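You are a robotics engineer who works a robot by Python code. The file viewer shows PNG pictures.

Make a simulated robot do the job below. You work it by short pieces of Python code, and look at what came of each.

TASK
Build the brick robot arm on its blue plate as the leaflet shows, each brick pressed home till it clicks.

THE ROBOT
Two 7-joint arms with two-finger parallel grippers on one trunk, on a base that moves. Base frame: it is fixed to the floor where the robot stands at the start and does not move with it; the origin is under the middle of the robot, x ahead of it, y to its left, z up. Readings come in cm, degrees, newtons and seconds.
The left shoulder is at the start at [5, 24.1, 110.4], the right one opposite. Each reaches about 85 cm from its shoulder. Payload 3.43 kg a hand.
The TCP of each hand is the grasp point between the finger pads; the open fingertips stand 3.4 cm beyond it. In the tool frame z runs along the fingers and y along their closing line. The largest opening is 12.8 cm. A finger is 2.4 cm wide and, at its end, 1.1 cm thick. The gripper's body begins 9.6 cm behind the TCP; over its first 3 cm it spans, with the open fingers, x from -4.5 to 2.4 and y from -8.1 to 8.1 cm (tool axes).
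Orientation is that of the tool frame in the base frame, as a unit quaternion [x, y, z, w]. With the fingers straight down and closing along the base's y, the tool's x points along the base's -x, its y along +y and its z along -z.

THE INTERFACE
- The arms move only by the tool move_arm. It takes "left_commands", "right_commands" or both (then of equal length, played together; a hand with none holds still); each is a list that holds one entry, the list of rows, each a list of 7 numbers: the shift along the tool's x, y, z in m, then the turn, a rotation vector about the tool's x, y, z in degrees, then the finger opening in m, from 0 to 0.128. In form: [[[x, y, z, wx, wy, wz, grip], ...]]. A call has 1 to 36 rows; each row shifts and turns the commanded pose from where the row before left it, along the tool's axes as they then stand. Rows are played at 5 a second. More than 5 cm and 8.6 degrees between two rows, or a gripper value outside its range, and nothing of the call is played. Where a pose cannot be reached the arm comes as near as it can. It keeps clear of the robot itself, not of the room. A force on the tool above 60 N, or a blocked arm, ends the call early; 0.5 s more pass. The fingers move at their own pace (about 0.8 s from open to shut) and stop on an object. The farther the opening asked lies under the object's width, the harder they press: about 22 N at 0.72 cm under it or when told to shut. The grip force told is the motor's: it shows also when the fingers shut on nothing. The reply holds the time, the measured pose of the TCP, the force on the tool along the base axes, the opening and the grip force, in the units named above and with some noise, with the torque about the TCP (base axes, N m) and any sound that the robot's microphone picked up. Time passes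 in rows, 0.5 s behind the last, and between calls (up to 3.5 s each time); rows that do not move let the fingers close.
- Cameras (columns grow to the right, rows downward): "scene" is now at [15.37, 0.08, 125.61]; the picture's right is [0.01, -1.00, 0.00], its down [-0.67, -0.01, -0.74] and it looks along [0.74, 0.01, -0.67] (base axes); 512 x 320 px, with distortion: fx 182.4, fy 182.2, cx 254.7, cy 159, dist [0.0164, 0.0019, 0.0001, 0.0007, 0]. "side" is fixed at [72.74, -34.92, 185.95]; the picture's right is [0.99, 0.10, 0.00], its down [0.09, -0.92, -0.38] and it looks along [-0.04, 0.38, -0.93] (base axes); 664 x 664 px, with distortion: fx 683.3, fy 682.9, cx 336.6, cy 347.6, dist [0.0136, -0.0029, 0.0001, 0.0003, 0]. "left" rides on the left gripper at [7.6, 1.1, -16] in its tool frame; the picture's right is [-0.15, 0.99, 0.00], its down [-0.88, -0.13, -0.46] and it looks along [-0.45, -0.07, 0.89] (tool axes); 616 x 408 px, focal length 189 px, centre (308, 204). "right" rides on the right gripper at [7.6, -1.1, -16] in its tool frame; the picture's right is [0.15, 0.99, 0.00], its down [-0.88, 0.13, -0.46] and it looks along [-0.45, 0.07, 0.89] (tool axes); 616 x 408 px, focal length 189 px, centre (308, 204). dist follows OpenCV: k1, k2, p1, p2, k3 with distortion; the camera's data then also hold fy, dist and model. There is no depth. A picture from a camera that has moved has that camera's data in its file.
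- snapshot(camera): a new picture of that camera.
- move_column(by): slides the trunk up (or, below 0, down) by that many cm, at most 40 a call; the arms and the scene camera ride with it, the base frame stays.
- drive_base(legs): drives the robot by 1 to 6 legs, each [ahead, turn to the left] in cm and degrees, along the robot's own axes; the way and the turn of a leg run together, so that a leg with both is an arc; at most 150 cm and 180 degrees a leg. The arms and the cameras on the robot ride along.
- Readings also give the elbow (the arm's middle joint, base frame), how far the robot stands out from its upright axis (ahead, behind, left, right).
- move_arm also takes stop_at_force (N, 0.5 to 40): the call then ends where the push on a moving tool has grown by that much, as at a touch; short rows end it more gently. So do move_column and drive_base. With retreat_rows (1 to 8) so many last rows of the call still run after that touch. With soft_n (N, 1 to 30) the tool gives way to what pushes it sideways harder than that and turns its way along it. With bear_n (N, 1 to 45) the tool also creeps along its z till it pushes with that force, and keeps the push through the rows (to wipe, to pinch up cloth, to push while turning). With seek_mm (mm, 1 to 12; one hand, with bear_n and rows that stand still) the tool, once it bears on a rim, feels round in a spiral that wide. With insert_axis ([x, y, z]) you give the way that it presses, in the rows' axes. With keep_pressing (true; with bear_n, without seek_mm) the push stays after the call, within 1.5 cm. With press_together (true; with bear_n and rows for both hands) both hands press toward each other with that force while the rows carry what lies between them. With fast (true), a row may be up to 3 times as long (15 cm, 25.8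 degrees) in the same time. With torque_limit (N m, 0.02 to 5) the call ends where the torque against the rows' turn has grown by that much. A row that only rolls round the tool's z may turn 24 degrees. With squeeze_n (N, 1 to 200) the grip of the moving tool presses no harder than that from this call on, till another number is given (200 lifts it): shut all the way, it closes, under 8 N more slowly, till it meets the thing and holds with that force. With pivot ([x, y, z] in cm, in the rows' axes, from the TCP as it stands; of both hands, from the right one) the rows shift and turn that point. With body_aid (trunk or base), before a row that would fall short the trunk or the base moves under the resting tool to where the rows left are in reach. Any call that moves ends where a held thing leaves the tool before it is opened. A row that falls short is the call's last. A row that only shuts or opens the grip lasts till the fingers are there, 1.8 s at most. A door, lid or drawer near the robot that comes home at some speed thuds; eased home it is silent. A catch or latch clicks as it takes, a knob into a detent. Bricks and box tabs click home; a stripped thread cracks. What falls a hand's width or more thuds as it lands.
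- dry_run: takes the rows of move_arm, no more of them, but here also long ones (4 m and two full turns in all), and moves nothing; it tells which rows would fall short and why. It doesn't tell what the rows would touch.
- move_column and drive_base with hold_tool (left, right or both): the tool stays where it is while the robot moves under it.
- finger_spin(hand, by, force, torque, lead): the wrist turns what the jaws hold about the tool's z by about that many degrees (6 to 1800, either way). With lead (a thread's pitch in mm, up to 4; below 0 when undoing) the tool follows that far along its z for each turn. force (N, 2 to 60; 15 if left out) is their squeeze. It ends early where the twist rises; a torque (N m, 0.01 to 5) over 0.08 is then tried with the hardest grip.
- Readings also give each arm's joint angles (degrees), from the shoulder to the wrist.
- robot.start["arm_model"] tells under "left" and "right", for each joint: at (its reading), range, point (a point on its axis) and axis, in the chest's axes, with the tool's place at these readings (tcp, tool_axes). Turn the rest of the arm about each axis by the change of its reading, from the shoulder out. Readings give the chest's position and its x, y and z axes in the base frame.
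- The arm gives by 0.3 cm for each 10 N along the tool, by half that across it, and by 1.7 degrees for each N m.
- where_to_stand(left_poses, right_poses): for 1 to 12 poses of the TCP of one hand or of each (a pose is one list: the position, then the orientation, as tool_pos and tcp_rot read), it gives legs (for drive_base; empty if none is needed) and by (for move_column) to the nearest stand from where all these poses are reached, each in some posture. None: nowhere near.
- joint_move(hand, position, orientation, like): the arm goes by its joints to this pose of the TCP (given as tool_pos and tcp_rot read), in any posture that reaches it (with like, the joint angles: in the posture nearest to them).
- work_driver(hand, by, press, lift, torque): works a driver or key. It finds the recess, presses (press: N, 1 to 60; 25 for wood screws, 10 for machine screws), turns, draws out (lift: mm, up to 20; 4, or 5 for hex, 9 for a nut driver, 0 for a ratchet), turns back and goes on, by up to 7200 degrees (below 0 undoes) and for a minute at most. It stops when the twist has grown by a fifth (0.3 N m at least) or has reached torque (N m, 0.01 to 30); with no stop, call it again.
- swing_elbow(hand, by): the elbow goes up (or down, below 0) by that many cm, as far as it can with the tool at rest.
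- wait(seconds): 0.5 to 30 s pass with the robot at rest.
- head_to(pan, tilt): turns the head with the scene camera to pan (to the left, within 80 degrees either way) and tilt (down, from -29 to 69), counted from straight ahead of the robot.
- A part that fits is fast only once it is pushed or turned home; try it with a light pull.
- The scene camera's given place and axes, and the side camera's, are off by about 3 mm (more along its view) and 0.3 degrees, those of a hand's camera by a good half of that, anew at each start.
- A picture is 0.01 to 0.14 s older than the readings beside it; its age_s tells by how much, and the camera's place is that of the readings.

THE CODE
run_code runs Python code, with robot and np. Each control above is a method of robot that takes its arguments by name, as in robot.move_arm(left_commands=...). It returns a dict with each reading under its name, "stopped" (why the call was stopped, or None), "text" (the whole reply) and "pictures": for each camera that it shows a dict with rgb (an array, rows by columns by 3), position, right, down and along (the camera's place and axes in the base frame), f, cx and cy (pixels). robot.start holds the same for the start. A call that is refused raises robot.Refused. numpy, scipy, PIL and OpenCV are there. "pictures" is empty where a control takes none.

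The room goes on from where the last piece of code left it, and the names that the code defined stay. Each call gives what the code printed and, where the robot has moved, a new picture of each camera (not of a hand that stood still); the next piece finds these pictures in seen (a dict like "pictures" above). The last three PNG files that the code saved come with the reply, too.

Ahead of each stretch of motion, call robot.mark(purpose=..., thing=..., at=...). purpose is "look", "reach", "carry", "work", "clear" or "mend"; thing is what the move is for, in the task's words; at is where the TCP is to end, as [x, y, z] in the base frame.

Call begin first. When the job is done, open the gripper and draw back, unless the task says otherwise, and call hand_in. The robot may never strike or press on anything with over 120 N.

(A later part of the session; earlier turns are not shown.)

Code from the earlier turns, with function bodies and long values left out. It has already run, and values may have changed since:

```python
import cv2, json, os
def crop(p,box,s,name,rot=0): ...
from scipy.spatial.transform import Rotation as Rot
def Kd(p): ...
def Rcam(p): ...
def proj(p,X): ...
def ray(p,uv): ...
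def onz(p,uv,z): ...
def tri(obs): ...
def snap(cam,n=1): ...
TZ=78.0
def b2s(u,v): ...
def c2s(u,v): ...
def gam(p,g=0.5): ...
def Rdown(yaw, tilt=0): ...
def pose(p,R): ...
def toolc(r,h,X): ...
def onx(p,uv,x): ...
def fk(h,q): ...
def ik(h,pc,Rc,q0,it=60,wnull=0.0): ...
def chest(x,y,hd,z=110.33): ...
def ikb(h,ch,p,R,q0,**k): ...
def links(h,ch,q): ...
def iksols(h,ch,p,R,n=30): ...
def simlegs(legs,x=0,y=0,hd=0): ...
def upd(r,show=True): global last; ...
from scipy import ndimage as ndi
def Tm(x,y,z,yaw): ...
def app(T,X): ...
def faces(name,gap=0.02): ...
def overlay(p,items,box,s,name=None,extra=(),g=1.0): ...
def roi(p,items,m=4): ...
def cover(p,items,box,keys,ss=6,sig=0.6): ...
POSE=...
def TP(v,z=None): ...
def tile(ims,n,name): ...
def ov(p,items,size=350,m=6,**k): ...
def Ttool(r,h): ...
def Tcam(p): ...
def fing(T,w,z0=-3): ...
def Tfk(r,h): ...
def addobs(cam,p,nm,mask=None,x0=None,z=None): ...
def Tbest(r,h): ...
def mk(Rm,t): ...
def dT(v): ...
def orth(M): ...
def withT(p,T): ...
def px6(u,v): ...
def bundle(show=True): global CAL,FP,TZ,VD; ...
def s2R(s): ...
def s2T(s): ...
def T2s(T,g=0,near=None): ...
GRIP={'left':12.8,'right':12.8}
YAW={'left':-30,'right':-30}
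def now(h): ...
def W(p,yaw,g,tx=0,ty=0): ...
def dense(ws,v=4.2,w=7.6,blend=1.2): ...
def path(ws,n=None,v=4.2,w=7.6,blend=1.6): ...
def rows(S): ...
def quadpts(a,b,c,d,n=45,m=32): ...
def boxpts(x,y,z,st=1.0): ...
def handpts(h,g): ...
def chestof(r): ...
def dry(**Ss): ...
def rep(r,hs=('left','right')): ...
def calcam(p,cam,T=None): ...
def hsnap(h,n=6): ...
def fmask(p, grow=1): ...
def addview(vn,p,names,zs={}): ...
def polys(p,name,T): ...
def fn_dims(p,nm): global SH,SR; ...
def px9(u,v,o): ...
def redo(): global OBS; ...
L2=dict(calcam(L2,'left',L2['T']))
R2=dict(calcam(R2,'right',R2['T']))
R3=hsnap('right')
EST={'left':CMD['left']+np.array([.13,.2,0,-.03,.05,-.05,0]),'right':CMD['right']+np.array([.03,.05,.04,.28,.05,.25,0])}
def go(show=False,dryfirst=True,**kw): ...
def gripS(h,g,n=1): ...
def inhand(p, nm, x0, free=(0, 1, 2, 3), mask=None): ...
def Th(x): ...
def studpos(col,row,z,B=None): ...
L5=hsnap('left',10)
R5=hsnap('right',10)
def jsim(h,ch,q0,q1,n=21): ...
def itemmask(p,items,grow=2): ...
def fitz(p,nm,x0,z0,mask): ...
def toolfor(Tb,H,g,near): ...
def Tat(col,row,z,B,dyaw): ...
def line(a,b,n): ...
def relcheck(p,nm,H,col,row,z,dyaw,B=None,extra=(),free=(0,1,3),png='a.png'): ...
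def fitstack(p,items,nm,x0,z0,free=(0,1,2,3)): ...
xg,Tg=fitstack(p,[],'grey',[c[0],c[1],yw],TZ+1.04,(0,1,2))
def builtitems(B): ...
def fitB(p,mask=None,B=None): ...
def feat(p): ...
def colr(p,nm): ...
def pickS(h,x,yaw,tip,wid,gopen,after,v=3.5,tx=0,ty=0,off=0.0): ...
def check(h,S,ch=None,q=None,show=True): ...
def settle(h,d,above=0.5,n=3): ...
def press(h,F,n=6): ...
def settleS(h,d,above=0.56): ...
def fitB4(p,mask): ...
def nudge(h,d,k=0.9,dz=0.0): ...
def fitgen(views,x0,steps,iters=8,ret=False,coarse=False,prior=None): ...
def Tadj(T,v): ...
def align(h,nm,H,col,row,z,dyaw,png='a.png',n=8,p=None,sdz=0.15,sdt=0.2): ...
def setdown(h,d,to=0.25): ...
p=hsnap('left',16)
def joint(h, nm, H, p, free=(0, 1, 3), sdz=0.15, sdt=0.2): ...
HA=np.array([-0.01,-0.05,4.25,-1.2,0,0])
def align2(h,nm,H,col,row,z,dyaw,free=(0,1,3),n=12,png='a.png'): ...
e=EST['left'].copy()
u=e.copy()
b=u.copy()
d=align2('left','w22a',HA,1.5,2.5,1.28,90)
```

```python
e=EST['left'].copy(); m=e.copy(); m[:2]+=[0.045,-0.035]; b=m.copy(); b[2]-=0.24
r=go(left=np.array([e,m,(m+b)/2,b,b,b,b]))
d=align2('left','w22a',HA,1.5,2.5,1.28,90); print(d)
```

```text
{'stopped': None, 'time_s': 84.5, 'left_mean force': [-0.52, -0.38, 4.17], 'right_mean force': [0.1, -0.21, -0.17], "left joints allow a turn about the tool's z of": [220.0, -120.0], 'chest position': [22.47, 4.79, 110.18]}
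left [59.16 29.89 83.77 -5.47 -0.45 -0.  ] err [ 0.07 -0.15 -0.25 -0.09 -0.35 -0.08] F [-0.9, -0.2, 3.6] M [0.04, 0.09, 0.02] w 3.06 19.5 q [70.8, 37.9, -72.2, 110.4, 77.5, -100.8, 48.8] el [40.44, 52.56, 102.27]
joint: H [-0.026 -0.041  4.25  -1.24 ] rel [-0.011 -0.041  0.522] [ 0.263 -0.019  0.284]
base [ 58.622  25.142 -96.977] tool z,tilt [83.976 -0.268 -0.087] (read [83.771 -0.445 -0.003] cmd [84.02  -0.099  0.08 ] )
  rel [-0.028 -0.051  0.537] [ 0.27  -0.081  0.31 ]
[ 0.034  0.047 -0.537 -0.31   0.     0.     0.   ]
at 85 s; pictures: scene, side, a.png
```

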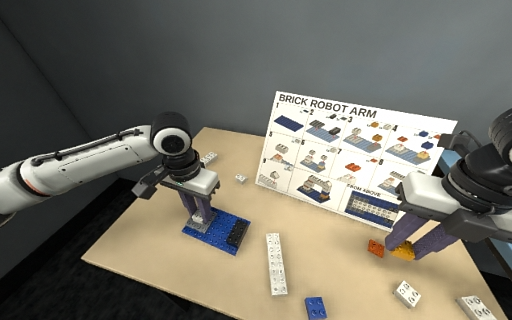

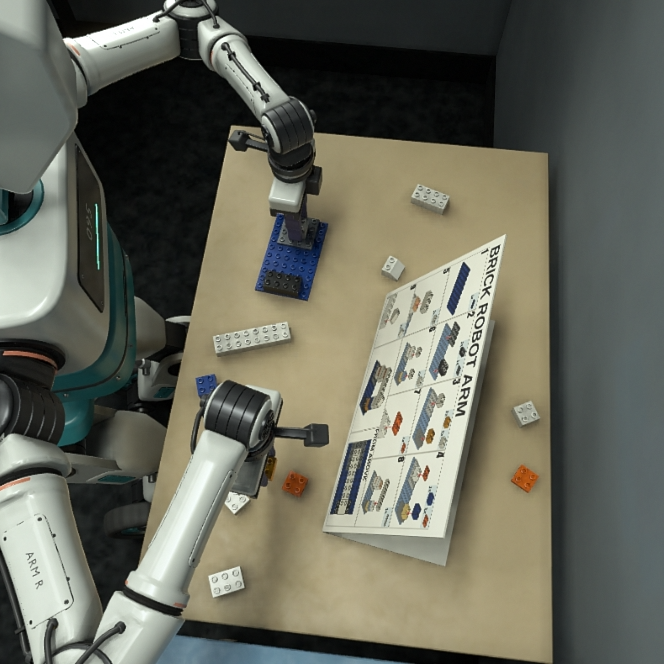

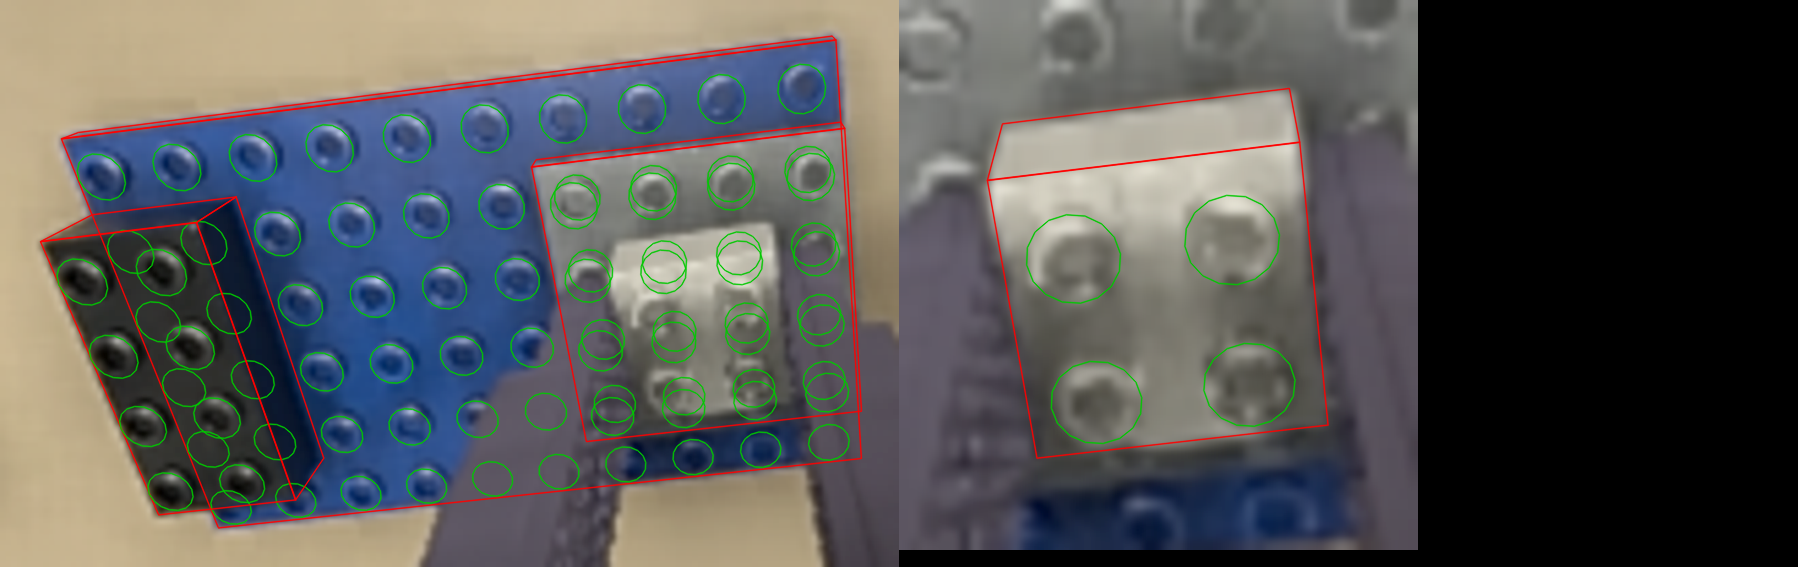

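```python
robot.mark(purpose='work',thing='white 2x2 brick',at=[59.2,29.95,83.45])
def press(h,F,n=6):
    z0=EST[h].copy()
    r=go(**{h:line(EST[h],EST[h],n)},bear_n=F)
    f=r[h+'_wrist_force'][2]; m=now(h)
    EST[h]=z0.copy(); EST[h][2]=m[2]-0.04*f
    print('HEARD',r.get('heard')); return r
r=press('left',36,6)
d=align2('left','w22a',HA,1.5,2.5,1.28,90); print(d)
```

```text
{'stopped': None, 'time_s': 85.9, 'left_mean force': [-4.66, 2.04, 27.1], 'right_mean force': [0.11, 0.08, 0.2], "left joints allow a turn about the tool's z of": [220.0, -130.0], 'chest position': [22.19, 4.91, 110.17]}
left [59.07 30.03 83.55 -5.52 -0.66 -0.23] err [-0.02 -0.02 -0.47 -0.14 -0.56 -0.31] F [-5.7, 3.7, 36.4] M [0.14, 0.26, 0.02] w 3.08 19.8 q [70.4, 37.8, -72.3, 110.2, 76.8, -100.5, 48.5] el [40.2, 52.42, 102.37]
HEARD None
joint: H [-0.062 -0.037  4.25  -0.537] rel [ 0.076 -0.039  0.281] [ 0.375 -0.356  0.98 ]
base [ 58.477  25.294 -96.969] tool z,tilt [83.709 -0.364 -0.227] (read [83.547 -0.659 -0.227] cmd [82.091 -0.099  0.08 ] )
  rel [ 0.041 -0.054  0.27 ] [ 0.369 -0.219  0.25 ]
[-0.034  0.059 -0.27  -0.25   0.     0.     0.   ]
at 86 s; pictures: scene, side, a.png
```

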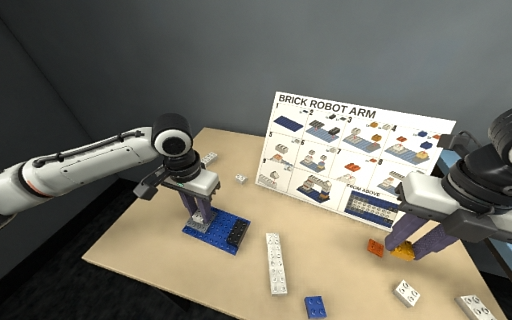

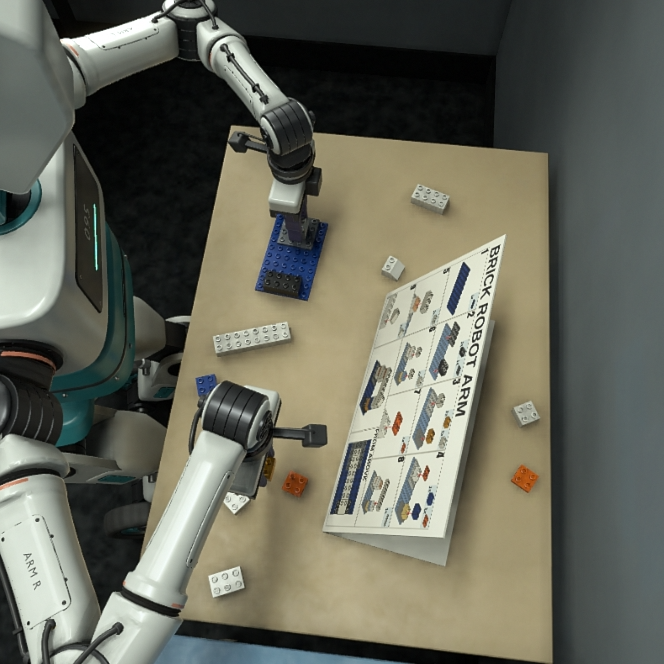

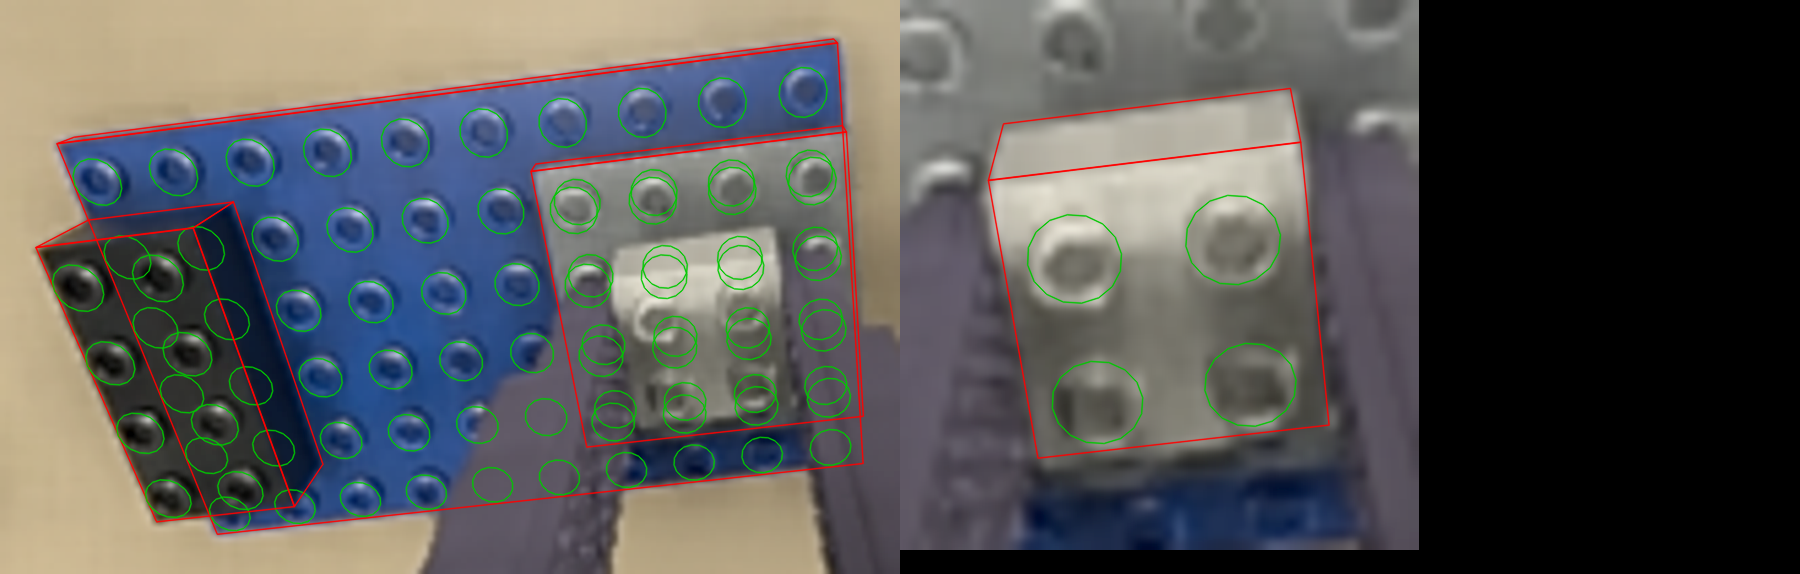

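```python
robot.mark(purpose='mend',thing='white 2x2 brick',at=[59.15,30.0,83.3])
HA[2]=4.07; HA[0]=0.0
e=EST['left'].copy(); u=e.copy(); u[2]=83.72
r=go(left=np.array([e,u,u]))
d=align2('left','w22a',HA,1.5,2.5,1.28,90,png=None); print(d)
r=go(left=line(EST['left'],EST['left'],2),bear_n=26,seek_mm=2,show=True)
d=align2('left','w22a',HA,1.5,2.5,1.28,90); print(d)
```

```text
{'stopped': None, 'time_s': 86.5, "left joints allow a turn about the tool's z of": [220.0, -120.0], 'chest position': [22.39, 4.88, 110.11]}
left [59.14 29.92 83.6  -5.52 -0.31 -0.18] err [ 0.05 -0.12 -0.12 -0.14 -0.21 -0.27] F [-0.1, -0.4, 3.4] M [0.02, -0.07, 0.04] w 3.08 20.1 q [70.5, 37.9, -72.0, 110.4, 77.2, -100.6, 48.6] el [40.14, 52.73, 102.06]
joint: H [ 0.011 -0.029  4.07  -0.106] rel [-0.016 -0.028  0.488] [ 0.045 -0.215  1.401]
base [ 58.551  25.184 -96.964] tool z,tilt [83.76  -0.198 -0.151] (read [83.598 -0.312 -0.185] cmd [83.72  -0.099  0.08 ] )
  rel [ 0.02  -0.066  0.5  ] [ 0.202 -0.147  0.245]
[-0.012  0.068 -0.5   -0.245  0.     0.     0.   ]
time_s: 103.4
left_tool_pos: [58.98, 29.79, 83.6]
left_tcp_rot: [0.057, 0.998, -0.001, 0.002]
left_wrist_force: [1.5, 0.0, 5.7]
left_mean force: [-0.01, -0.03, 7.92]
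left_moment: [0.04, -0.05, -0.04]
left_width: 3.1
left_gripper_force: 19.7
left_joint angles: [69.0, 37.7, -70.4, 110.8, 76.5, -101.4, 47.6]
left_elbow: [40.15, 52.45, 101.41]
right_tool_pos: [60.01, -15.01, 90.91]
right_tcp_rot: [0.998, -0.064, 0.0, -0.001]
right_wrist_force: [0.1, 0.0, 0.3]
right_mean force: [0.02, 0.01, -0.08]
right_moment: [-0.02, 0.02, 0.03]
right_width: 3.1
right_gripper_force: 19.3
right_joint angles: [108.7, 75.6, -100.0, 135.1, -81.0, 92.3, 81.3]
right_elbow: [49.81, -43.4, 113.01]
left joints allow a turn about the tool's z of: [220.0, -120.0]
the left tool went since the first touch: [-0.12, -0.12, 0.01]
trunk travel left (down, up): [-27.3, 12.8]
robot x, y, heading: [22.42, 4.75, 14.7]
stands out: [46.5, 28.0, 48.2, 59.9]
chest position: [22.39, 4.87, 110.16]
chest axes: [[0.9671, 0.2544, 0.0003], [-0.2544, 0.9671, 0.0003], [-0.0002, -0.0004, 1.0]]
head pan, tilt: [0.6, 41.8]
{'stopped': None, 'time_s': 103.4, 'left_mean force': [-0.01, -0.03, 7.92], 'right_mean force': [0.02, 0.01, -0.08], "left joints allow a turn about the tool's z of": [220.0, -120.0], 'the left tool went since the first touch': [-0.12, -0.12, 0.01], 'chest position': [22.39, 4.87, 110.16]}
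left [58.97 29.76 83.57 -6.54  0.07 -0.22] err [-0.12 -0.28 -0.15 -1.15  0.17 -0.3 ] F [1.5, 0.0, 5.7] M [0.04, -0.05, -0.04] w 3.1 19.7 q [69.0, 37.7, -70.4, 110.8, 76.5, -101.4, 47.6] el [40.15, 52.45, 101.41]
joint: H [-0.001 -0.023  4.07  -0.313] rel [-0.099 -0.09   0.495] [-0.113 -0.431  0.276]
base [ 58.501  25.057 -97.092] tool z,tilt [83.758  0.009 -0.302] (read [83.571  0.069 -0.216] cmd [83.571  0.069 -0.216] )
  rel [-0.089 -0.125  0.499] [-0.004 -0.302 -0.643]
[ 0.103  0.113 -0.499  0.643  0.     0.     0.   ]
at 103 s; pictures: scene, side, a.png
```

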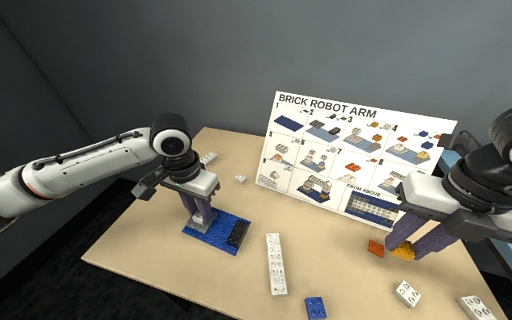

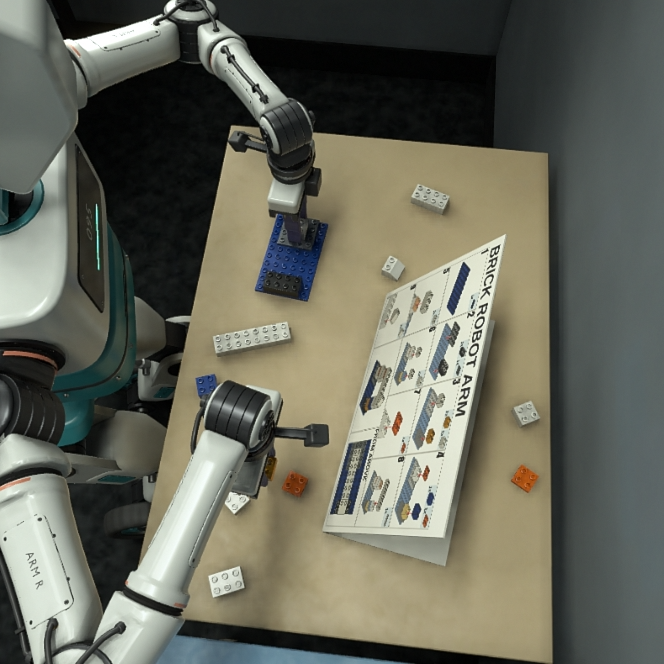

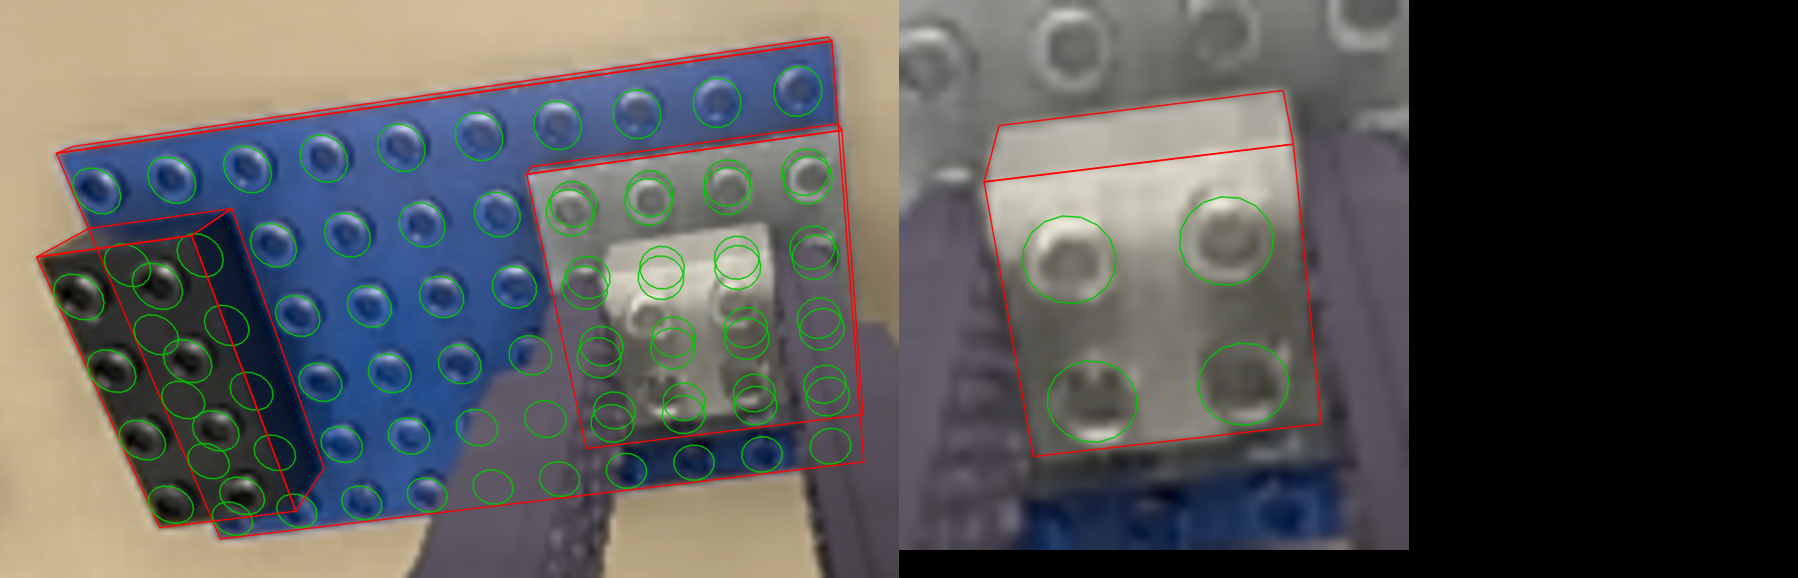

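```python
PICS=[]
def seatfit(h,nm,col,row,z,dyaw,p,rel0=(0,0,0),zr=0.45,local=None,free_z=False):
    s0=T2s(p['T'],GRIP[h],YAW[h]); s0[4:6]*=0.5; T0=s2T(s0); feat(p); m=fmask(p)
    def f(x):
        Tt=Tat(col,row,TZ+z,x[:3],dyaw)@Tm(x[6],x[7],x[9] if free_z else zr,x[8]); return calcam(p,h,Tadj(T0,x[3:6])),builtitems(x[:3])+[(nm,Tt)]
    if local:
        c=proj(p,studpos(col,row,TZ+z)); yy,xx=np.mgrid[:408,:616]; m=m&(np.hypot(xx-c[0],yy-c[1])<local)
    x0=[*POSE['base'],0,0,0,*rel0]+([zr] if free_z else [])
    x=fitgen([(f,m)],x0,[.04,.04,.3,.08,.3,.3,.04,.04,.7]+([.08] if free_z else []),iters=12,prior=(x0,[9,9,99,.2,.25,.25,9,9,99]+([9] if free_z else [])))
    seatfit.f=f(x); return x
p=hsnap('left',24); PICS.append(('w22a after seek',p))
for loc in (None,45,32):
    x=seatfit('left','w22a',1.5,2.5,1.28,90,p,(-.08,-.1,0),local=loc); print(loc,x)
print(seatfit('left','w22a',1.5,2.5,1.28,90,p,(-.08,-.1,0),free_z=True))
x=seatfit('left','w22a',1.5,2.5,1.28,90,p,(-.08,-.1,0)); q,items=seatfit.f
overlay(q,[items[1],items[-1]],np.array([266,146,346,222]),16,name='a.png',g=0.8);
Ss=snap('side',8); crop(gam(Ss,0.7),(255,195,335,305),11,'b.png')
Cs=snap('scene',12); crop(gam(Cs,0.8),(175,195,260,260),14,'c.png')
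```

```text
None [ 58.501  25.041 -97.122   0.172   0.103  -0.19   -0.086  -0.082   0.896]
45 [ 58.457  25.082 -97.036   0.132  -0.026  -0.106  -0.053  -0.109   0.676]
32 [ 58.458  25.129 -96.71   -0.041   0.      0.037  -0.088  -0.155  -0.341]
[ 58.488  25.034 -97.09    0.162   0.165  -0.016  -0.071  -0.078   1.043   0.429]
at 103 s; pictures: a.png, b.png, c.png
```

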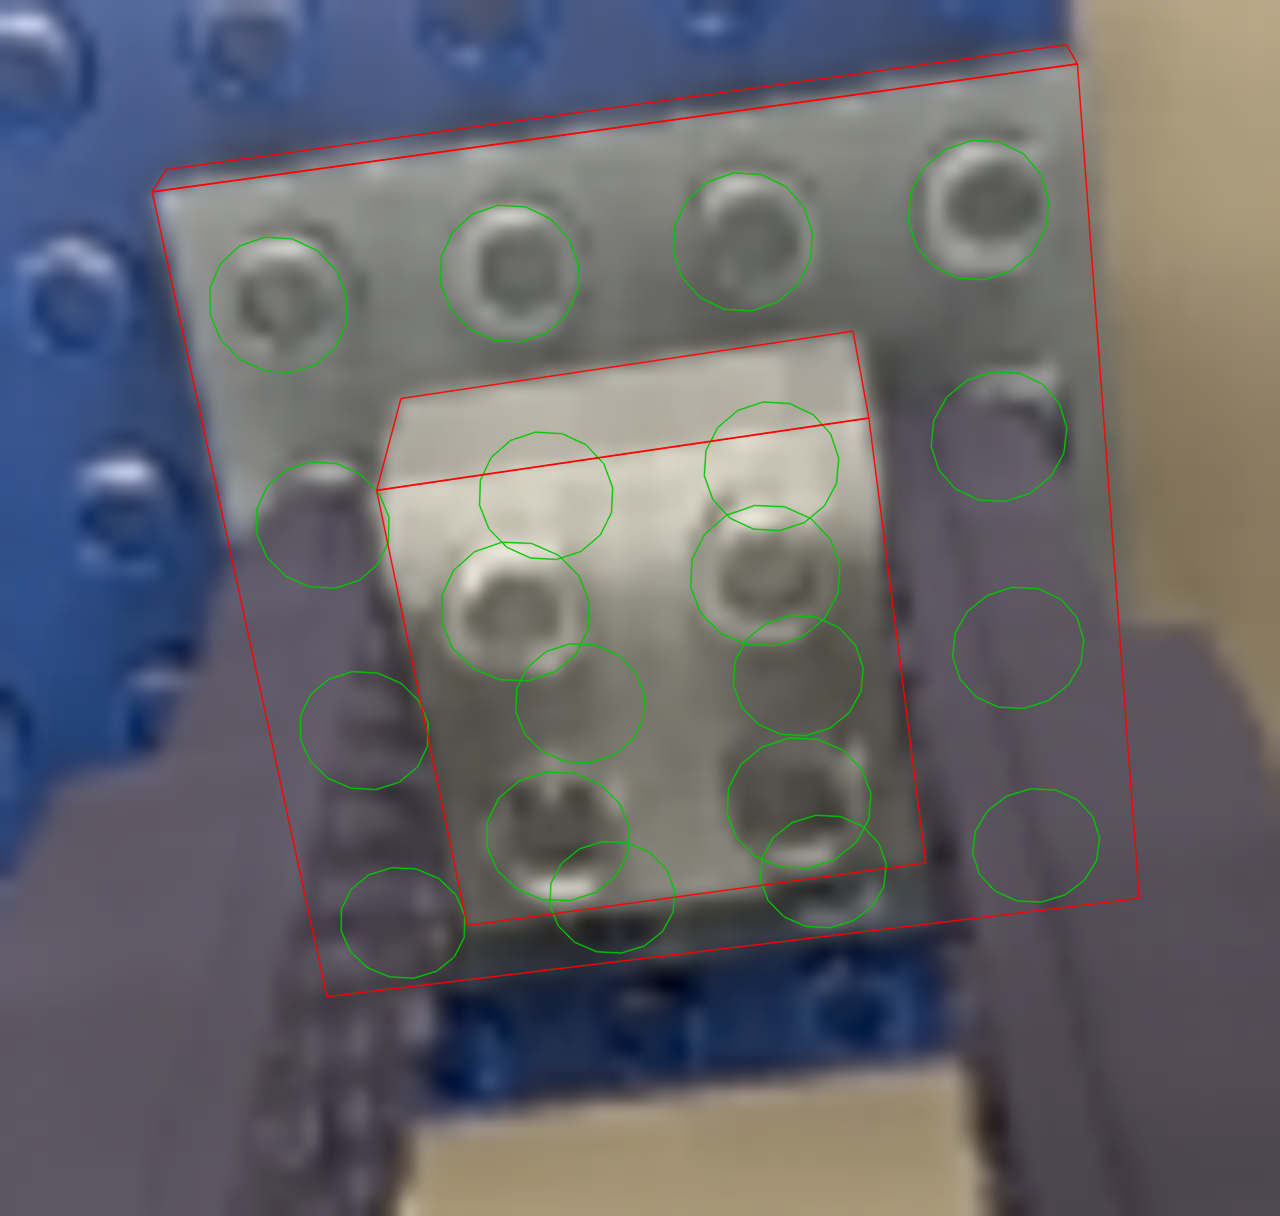

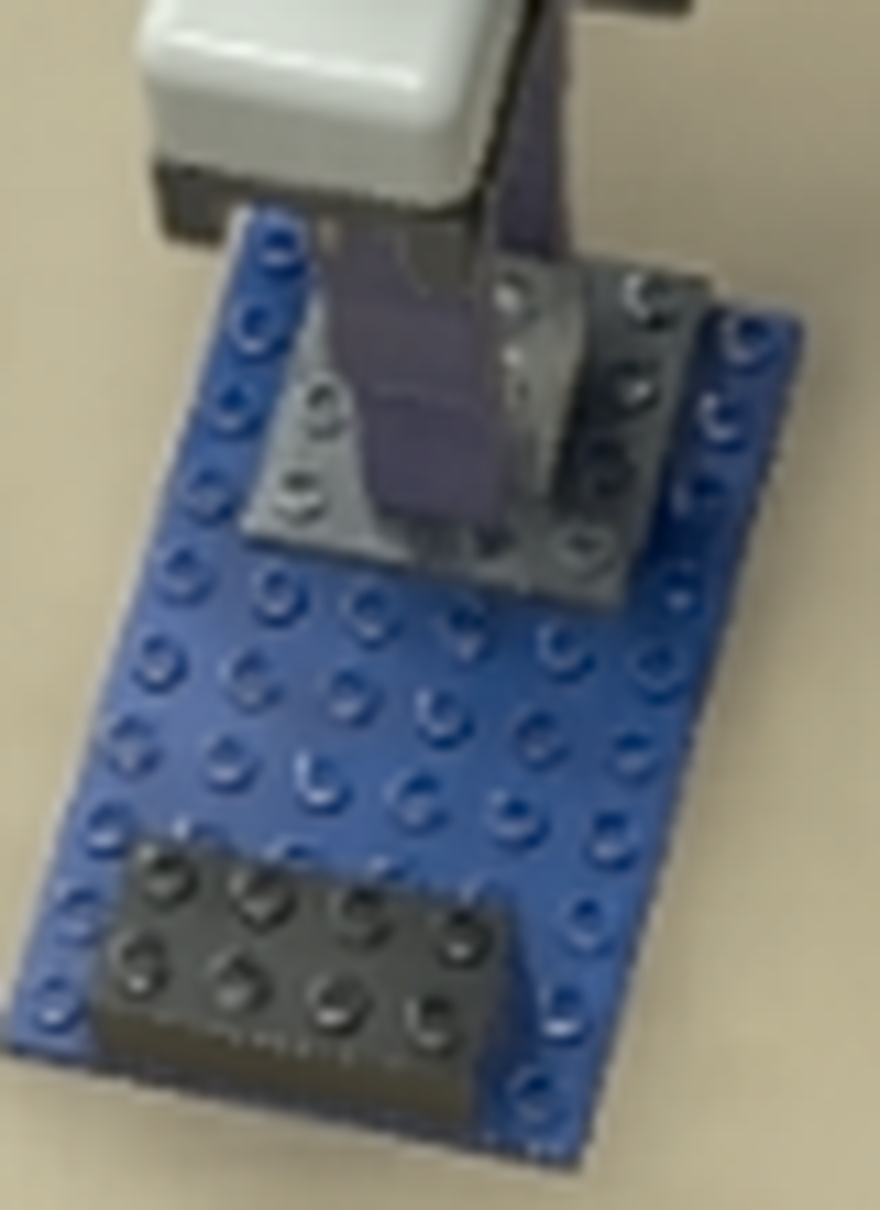

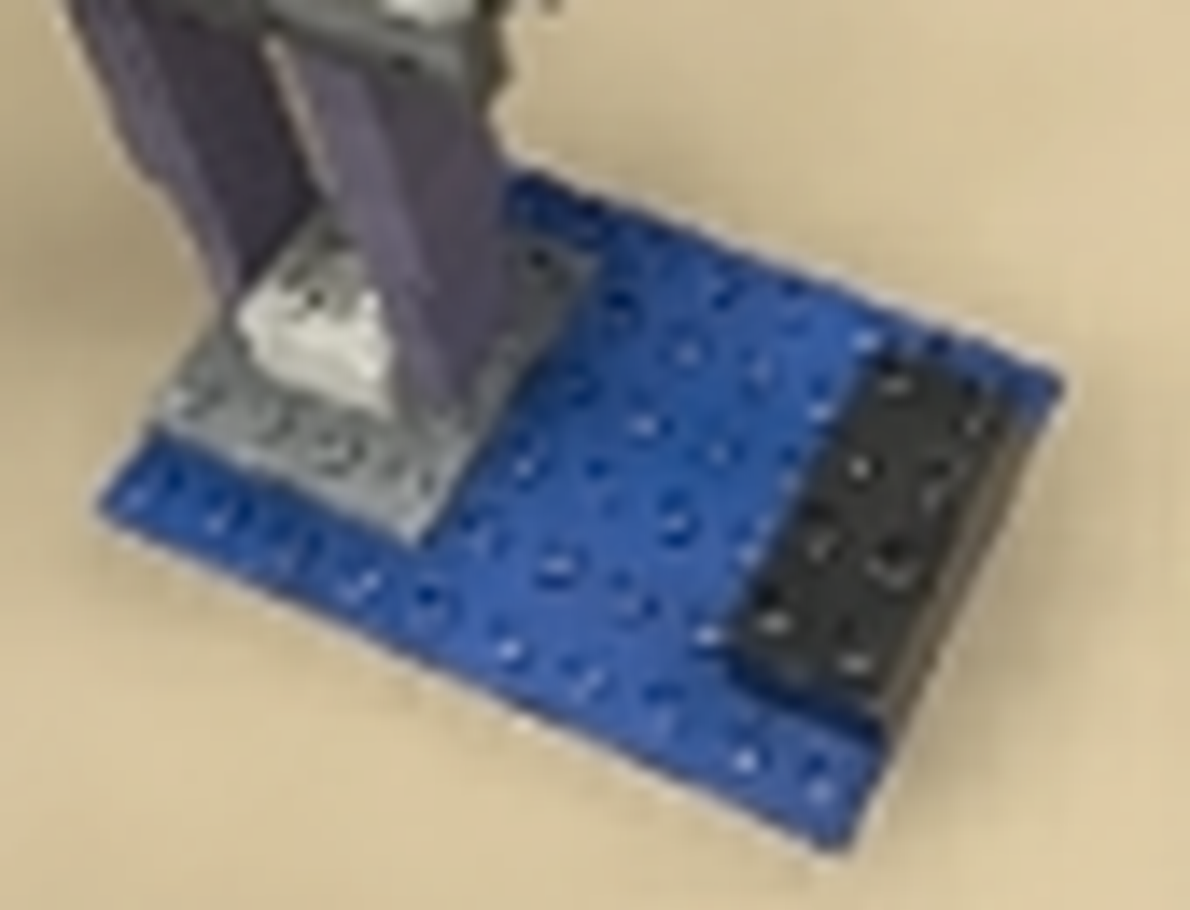

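```python
GAMMA=2.2
def feat(p):
    if p.get('ftg')!=GAMMA:
        l=(p.get('f32',p['rgb']).astype(np.float32)/255)**GAMMA
        p['ft']=np.stack([l.mean(2),2*(l[...,0]-l[...,2]),2*(l[...,1]-(l[...,0]+l[...,2])/2)],-1)*100/GAMMA
        p['fw']=1/(ndi.gaussian_filter(l.mean(2),3)+0.1**GAMMA+0.02); p['ftg']=GAMMA
    return p['ft']
def fitgen(views,x0,steps,iters=8,ret=False,coarse=False,prior=None):
    x=np.array(x0,float); steps=np.array(steps,float)
    for it in range(iters):
        sig=1.5 if (coarse and it<iters//3) else 0.75
        JJ=[];rr=[]
        for fn,mask in views:
            p,items=fn(x); box=roi(p,items,6); keys={}
            if box[2]-box[0]<4 or box[3]-box[1]<4: continue
            ss=8 if (box[2]-box[0])*(box[3]-box[1])<4000 else 5
            C=cover(p,items,box,keys,ss,sig); n=C.shape[2]
            I=feat(p)[box[1]:box[3],box[0]:box[2]]
            I=ndi.gaussian_filter(I,(np.sqrt(sig**2-0.55**2),)*2+(0,))
            fg=1-C[...,0]; m=ndi.binary_dilation(fg>0.5,iterations=4)
            if mask is not None: m&=mask[box[1]:box[3],box[0]:box[2]]
            if m.sum()<30: continue
            w0=p['fw'][box[1]:box[3],box[0]:box[2]][m][:,None]
            mf=m.astype(np.float32); g=lambda A:ndi.gaussian_filter(A,(2.5,2.5)+(0,)*(A.ndim-2)); nm_=g(mf)+1e-6
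            def hp(A): return (A-0.95*g(A*mf[...,None])/nm_[...,None])[m]*w0
            A=hp(C); y=hp(I); w=np.ones(len(y))
            for k in range(3):
                Aw=A*w[:,None]; G=np.linalg.inv(Aw.T@Aw+1e-2*np.eye(A.shape[1])); col=G@(Aw.T@(y*w[:,None]))
                res=y-A@col; e=np.linalg.norm(res,axis=1); sc=max(3,2.0*np.median(e)); w=1/np.sqrt(1+(e/sc/1.5)**2)
            fitgen.cost=float(np.mean(e)); Js=[]
            for i in range(len(x)):
                d=np.zeros(len(x)); d[i]=steps[i]
                D=hp((cover(*fn(x+d),box,keys,ss,sig)[...,:n]-cover(*fn(x-d),box,keys,ss,sig)[...,:n])@col/2)*w[:,None]
                D-=Aw@(G@(Aw.T@D)); Js.append(D.ravel()/sc)
            JJ.append(np.array(Js).T); rr.append((res*w[:,None]).ravel()/sc)
        J=np.vstack(JJ); r_=np.concatenate(rr)
        Hs=J.T@J+1e-3*np.eye(len(x)); gr=J.T@r_
        if prior is not None:
            mu,sd=prior; wp=(4*steps/np.array(sd))**2; Hs=Hs+np.diag(wp); gr=gr+wp*(np.array(mu)-x)/steps
        dx=np.linalg.solve(Hs,gr); x=x+np.clip(dx*1.2,-4,4)*steps
    return (x,np.sqrt(np.diag(np.linalg.inv(Hs)))*steps) if ret else x
def cover(p,items,box,keys,ss=6,sig=0.6):
    w,h=box[2]-box[0],box[3]-box[1]; lab=np.zeros((h*ss,w*ss),np.uint8)
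    for j,(nm,T) in enumerate(items):
        for n,uv in polys(p,nm,T):
            k=(j,n)
            if k not in keys: keys[k]=len(keys)+1
            P=(uv-box[:2]+0.5)*ss-0.5; c=P.mean(0); dv=P-c; P=c+dv*np.maximum(0,1-0.4/np.maximum(1e-6,np.linalg.norm(dv,axis=1)))[:,None]
            cv2.fillPoly(lab,[np.round(P*16).astype(np.int32)],keys[k],cv2.LINE_8,4)
    idx=((np.arange(h*ss)//ss)[:,None]*w+(np.arange(w*ss)//ss)[None])*(len(keys)+1)+lab
    C=np.bincount(idx.ravel(),minlength=h*w*(len(keys)+1)).reshape(h,w,-1).astype(np.float32)/ss/ss
    return ndi.gaussian_filter(C,(sig,sig,0))
B0=[58.57,25.42,-96.17]
for GAMMA in (1.0,2.2):
    print('gamma',GAMMA)
    for pp,nm,x0 in ((L2,'grey',xg if 0 else [95.06,34.89,9.7]),(L2,'w24',POSE['w24']),(L5,'base',B0),(R2,'black',POSE['black']),(R3,'black',POSE['black']),(R3,'w28',POSE['w28']),(R3,'blue',POSE['blue']),(R5,'w28',POSE['w28'])):
        q=calcam(pp,pp['h'],pp['T']); feat(q); print('  ',nm,fitz(q,nm,x0,TZ,fmask(q)),round(fitgen.cost,2))
    for loc in (None,45,32):
        x=seatfit('left','w22a',1.5,2.5,1.28,90,p,(-.08,-.1,0),local=loc); print(loc,x)
```

```text
gamma 1.0
   grey [95.037 34.89   9.795 77.908] 4.47
   w24 [ 82.489  39.39  -19.44   77.89 ] 3.9
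   base [ 58.636  25.443 -96.159  77.846] 9.23
   black [ 56.672  -1.191 -26.158  77.532] 6.47
   black [ 56.6    -1.093 -25.841  77.686] 7.82
   w28 [53.872  8.314 18.198 77.924] 3.06
   blue [47.761 -0.778 18.715 77.94 ] 5.22
   w28 [53.984  8.292 18.125 77.99 ] 2.76
None [ 58.45   25.088 -97.014   0.077   0.118  -0.01   -0.068  -0.133   0.528]
45 [ 58.419  25.113 -97.126   0.052  -0.064  -0.031  -0.054  -0.143   0.567]
32 [ 58.464  25.132 -96.718   0.049   0.055  -0.002  -0.058  -0.161   0.022]
gamma 2.2
   grey [95.063 34.892  9.765 77.868] 6.09
   w24 [ 82.479  39.392 -19.448  77.865] 4.76
   base [ 58.643  25.462 -96.134  77.888] 10.18
   black [ 56.6    -1.178 -26.212  77.834] 7.48
   black [ 56.559  -1.087 -25.676  77.811] 9.0
   w28 [53.876  8.328 18.208 77.892] 3.54
   blue [47.734 -0.806 18.816 77.743] 5.86
   w28 [53.98   8.309 18.143 77.949] 3.23
None [ 58.422  25.123 -97.     -0.006   0.144   0.18   -0.064  -0.178   0.026]
45 [ 58.42   25.14  -97.078  -0.04   -0.034   0.013  -0.08   -0.185  -0.194]
32 [ 58.397  25.145 -97.143   0.032   0.032   0.007  -0.032  -0.184  -0.144]
at 103 s; pictures: none, as the robot has not moved
```

```python
POSE['base']=[58.42,25.13,-97.0]
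x,Hh,T=joint('left','w22a',np.array([0,-0.03,4.07,0,0,0]),p); print(x,Hh); HA=Hh
e=EST['left'].copy(); e[2]=83.3; EST['left']=e.copy(); u=e.copy(); u[2]=83.8; b=u.copy(); b[:2]+=[0.12,0.18]
r=go(left=np.array([e,u,b,b]))
d=align2('left','w22a',HA,1.5,2.5,1.28,90); print(d)
```

```text
[ 58.432  25.129 -97.043   0.006   0.029   0.204  -0.011  -0.032  -0.223] [-0.011 -0.032  4.07  -0.223  0.     0.   ]
{'stopped': None, 'time_s': 104.1, "left joints allow a turn about the tool's z of": [220.0, -120.0], 'chest position': [22.41, 4.9, 110.15]}
left [58.96 30.08 83.74 -5.49  0.01 -0.13] err [-0.14  0.14 -0.06  1.05 -0.06  0.08] F [0.4, -0.4, 0.0] M [-0.02, 0.0, -0.04] w 3.1 19.1 q [69.0, 38.1, -70.0, 110.9, 76.7, -101.7, 48.3] el [39.97, 52.65, 101.87]
joint: H [-0.02  -0.046  4.07  -1.053] rel [-0.113  0.055  0.482] [-0.045 -0.078  0.412]
base [ 58.507  25.191 -96.963] tool z,tilt [83.753  0.025 -0.135] (read [83.742  0.012 -0.131] cmd [83.8    0.069 -0.216] )
  rel [-0.125  0.076  0.494] [-0.023 -0.136  1.254]
[ 0.115 -0.091 -0.494 -1.254  0.     0.     0.   ]
at 104 s; pictures: scene, side, a.png
```

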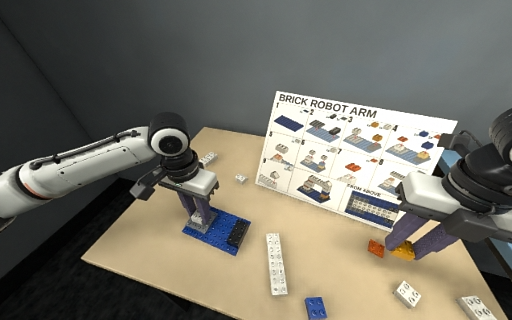

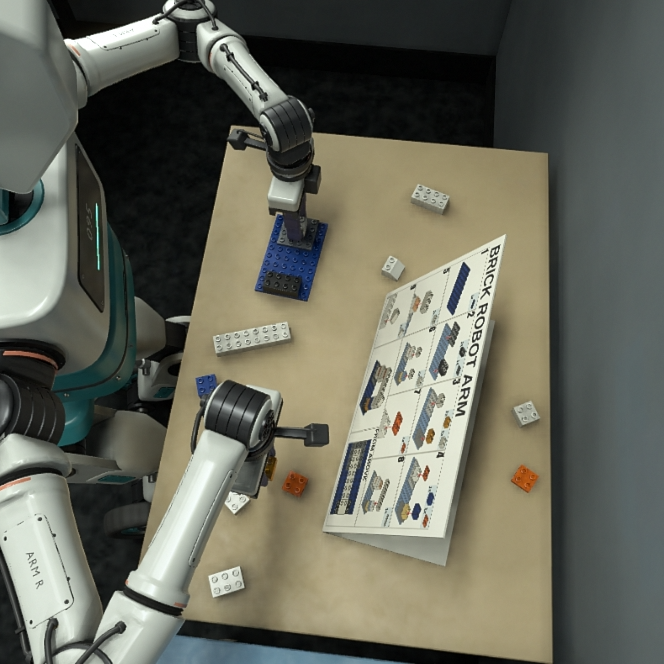

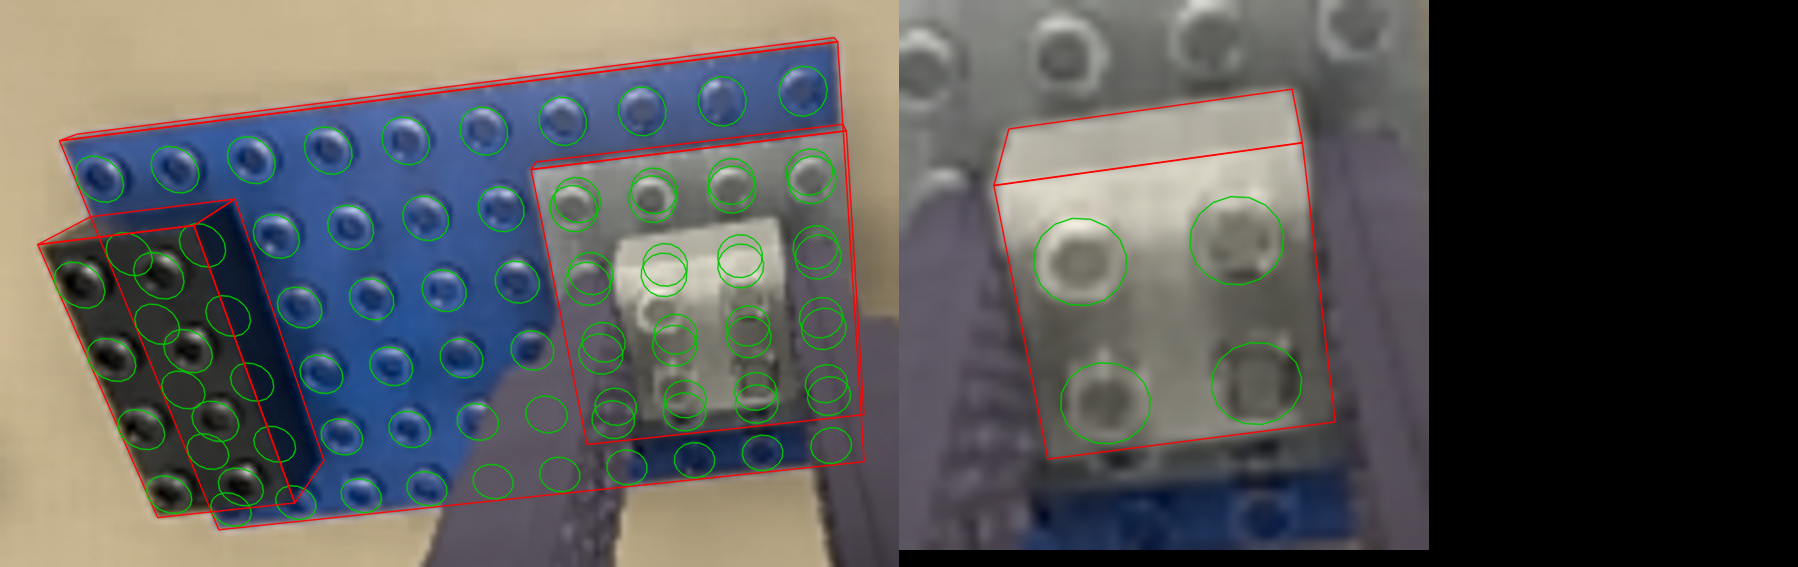

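```python
HA=np.array([-0.015,-0.04,4.07,-0.5,0,0])
e=EST['left'].copy(); m=e.copy(); m[:2]+=[0.105,-0.06]; m[3]-=0.85; b=m.copy(); b[2]-=0.24
r=go(left=np.array([e,m,m,(m+b)/2,b,b,b]))
d=align2('left','w22a',HA,1.5,2.5,1.28,90); print(d)
print(seatfit('left','w22a',1.5,2.5,1.28,90,align.p,free_z=True)[6:],seatfit('left','w22a',1.5,2.5,1.28,90,align.p,local=40)[6:])
```

```text
{'stopped': None, 'time_s': 105.4, 'left_mean force': [-0.29, 0.05, 1.85], 'right_mean force': [0.02, -0.05, 0.06], "left joints allow a turn about the tool's z of": [220.0, -130.0], 'chest position': [22.39, 4.89, 110.16]}
left [58.98 30.01 83.59 -5.96 -0.09 -0.25] err [-0.22  0.13  0.03  1.43 -0.16 -0.03] F [-0.3, -0.2, 3.0] M [0.03, -0.04, 0.01] w 3.1 19.9 q [68.9, 38.0, -70.2, 110.9, 76.4, -101.5, 47.9] el [39.87, 52.76, 101.63]
joint: H [-0.011 -0.039  4.07  -0.736] rel [-0.043 -0.019  0.304] [-0.059 -0.091  0.252]
base [ 58.461  25.218 -96.951] tool z,tilt [83.587 -0.022 -0.135] (read [83.595 -0.09  -0.245] cmd [83.56   0.069 -0.216] )
  rel [-0.041 -0.016  0.328] [ 0.024 -0.135  0.491]
[ 0.043  0.011 -0.328 -0.491  0.     0.     0.   ]
[-0.046 -0.003  0.358  0.294] [-0.113 -0.002 -0.331]
at 105 s; pictures: scene, side, a.png
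```

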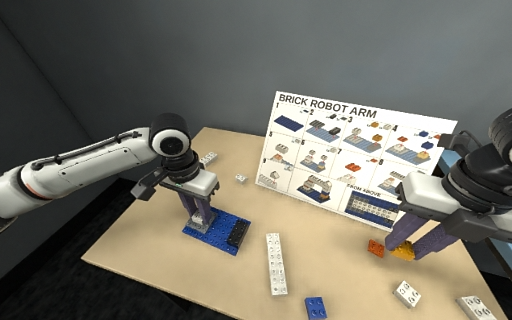

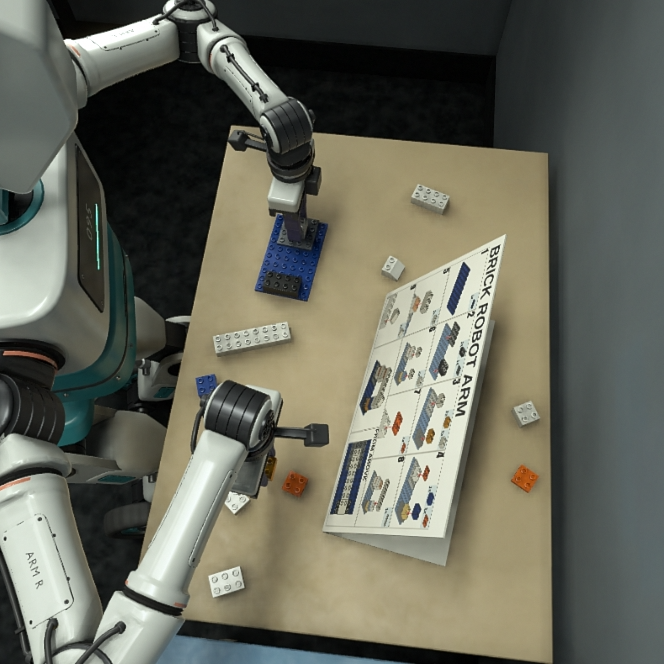

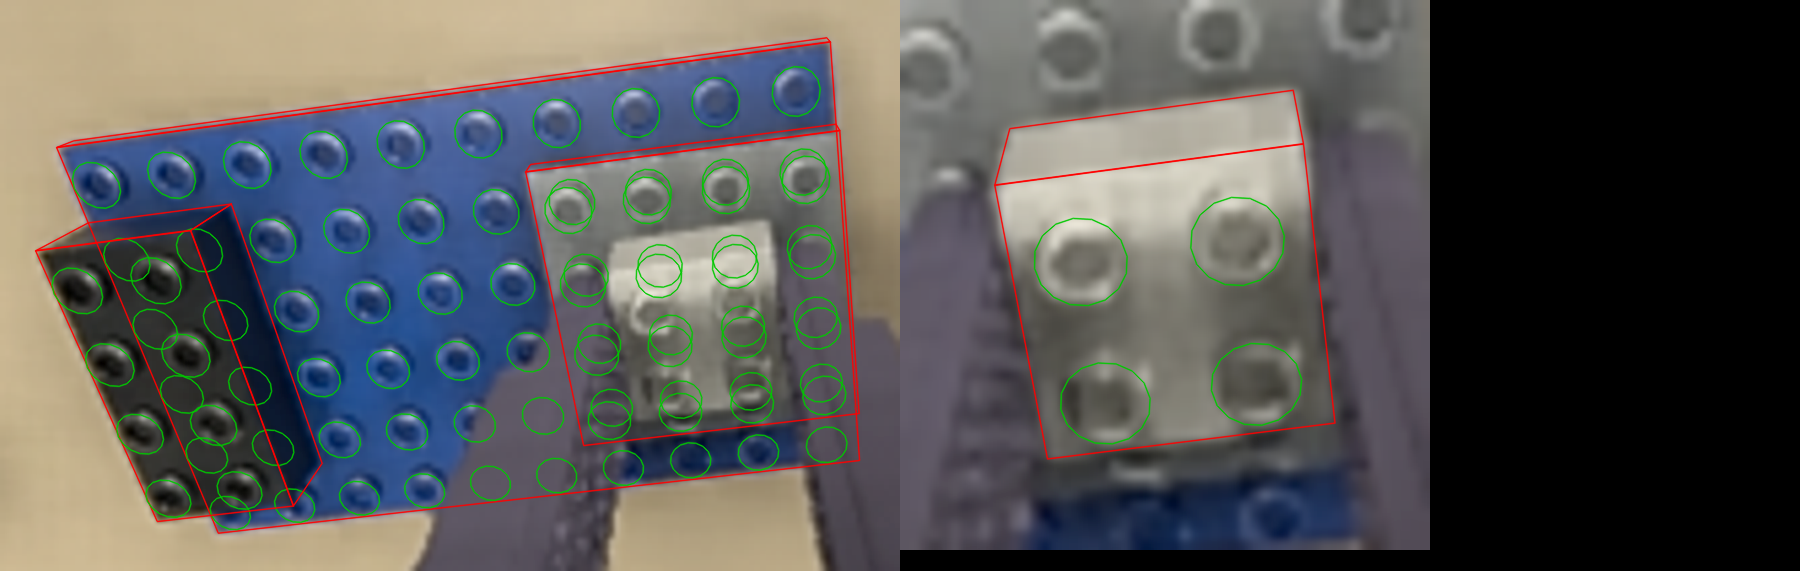

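```python
robot.mark(purpose='work',thing='white 2x2 brick',at=[59.0,30.0,83.25])
r=press('left',24,5)
d=align2('left','w22a',HA,1.5,2.5,1.28,90); print(d)
```

```text
{'stopped': None, 'time_s': 106.6, 'left_mean force': [-3.84, 1.71, 19.34], 'right_mean force': [0.23, 0.03, 0.18], "left joints allow a turn about the tool's z of": [220.0, -130.0], 'chest position': [22.24, 4.95, 110.2]}
left [58.98 30.13 83.62 -5.91 -0.14 -0.62] err [-0.22  0.25  0.06  1.48 -0.21 -0.4 ] F [-6.0, 2.0, 24.0] M [0.0, -0.04, 0.01] w 3.1 19.1 q [68.7, 38.1, -70.1, 110.9, 76.0, -101.3, 47.8] el [39.93, 52.67, 101.64]
HEARD None
joint: H [-0.018 -0.035  4.07  -0.714] rel [-0.031 -0.01   0.299] [-0.013 -0.384  0.262]
base [ 58.48   25.332 -96.876] tool z,tilt [83.566  0.01  -0.365] (read [83.622 -0.139 -0.618] cmd [82.662  0.069 -0.216] )
  rel [-0.034 -0.013  0.307] [-0.005 -0.365  0.468]
[ 0.035  0.009 -0.307 -0.468  0.     0.     0.   ]
at 107 s; pictures: scene, side, a.png
```

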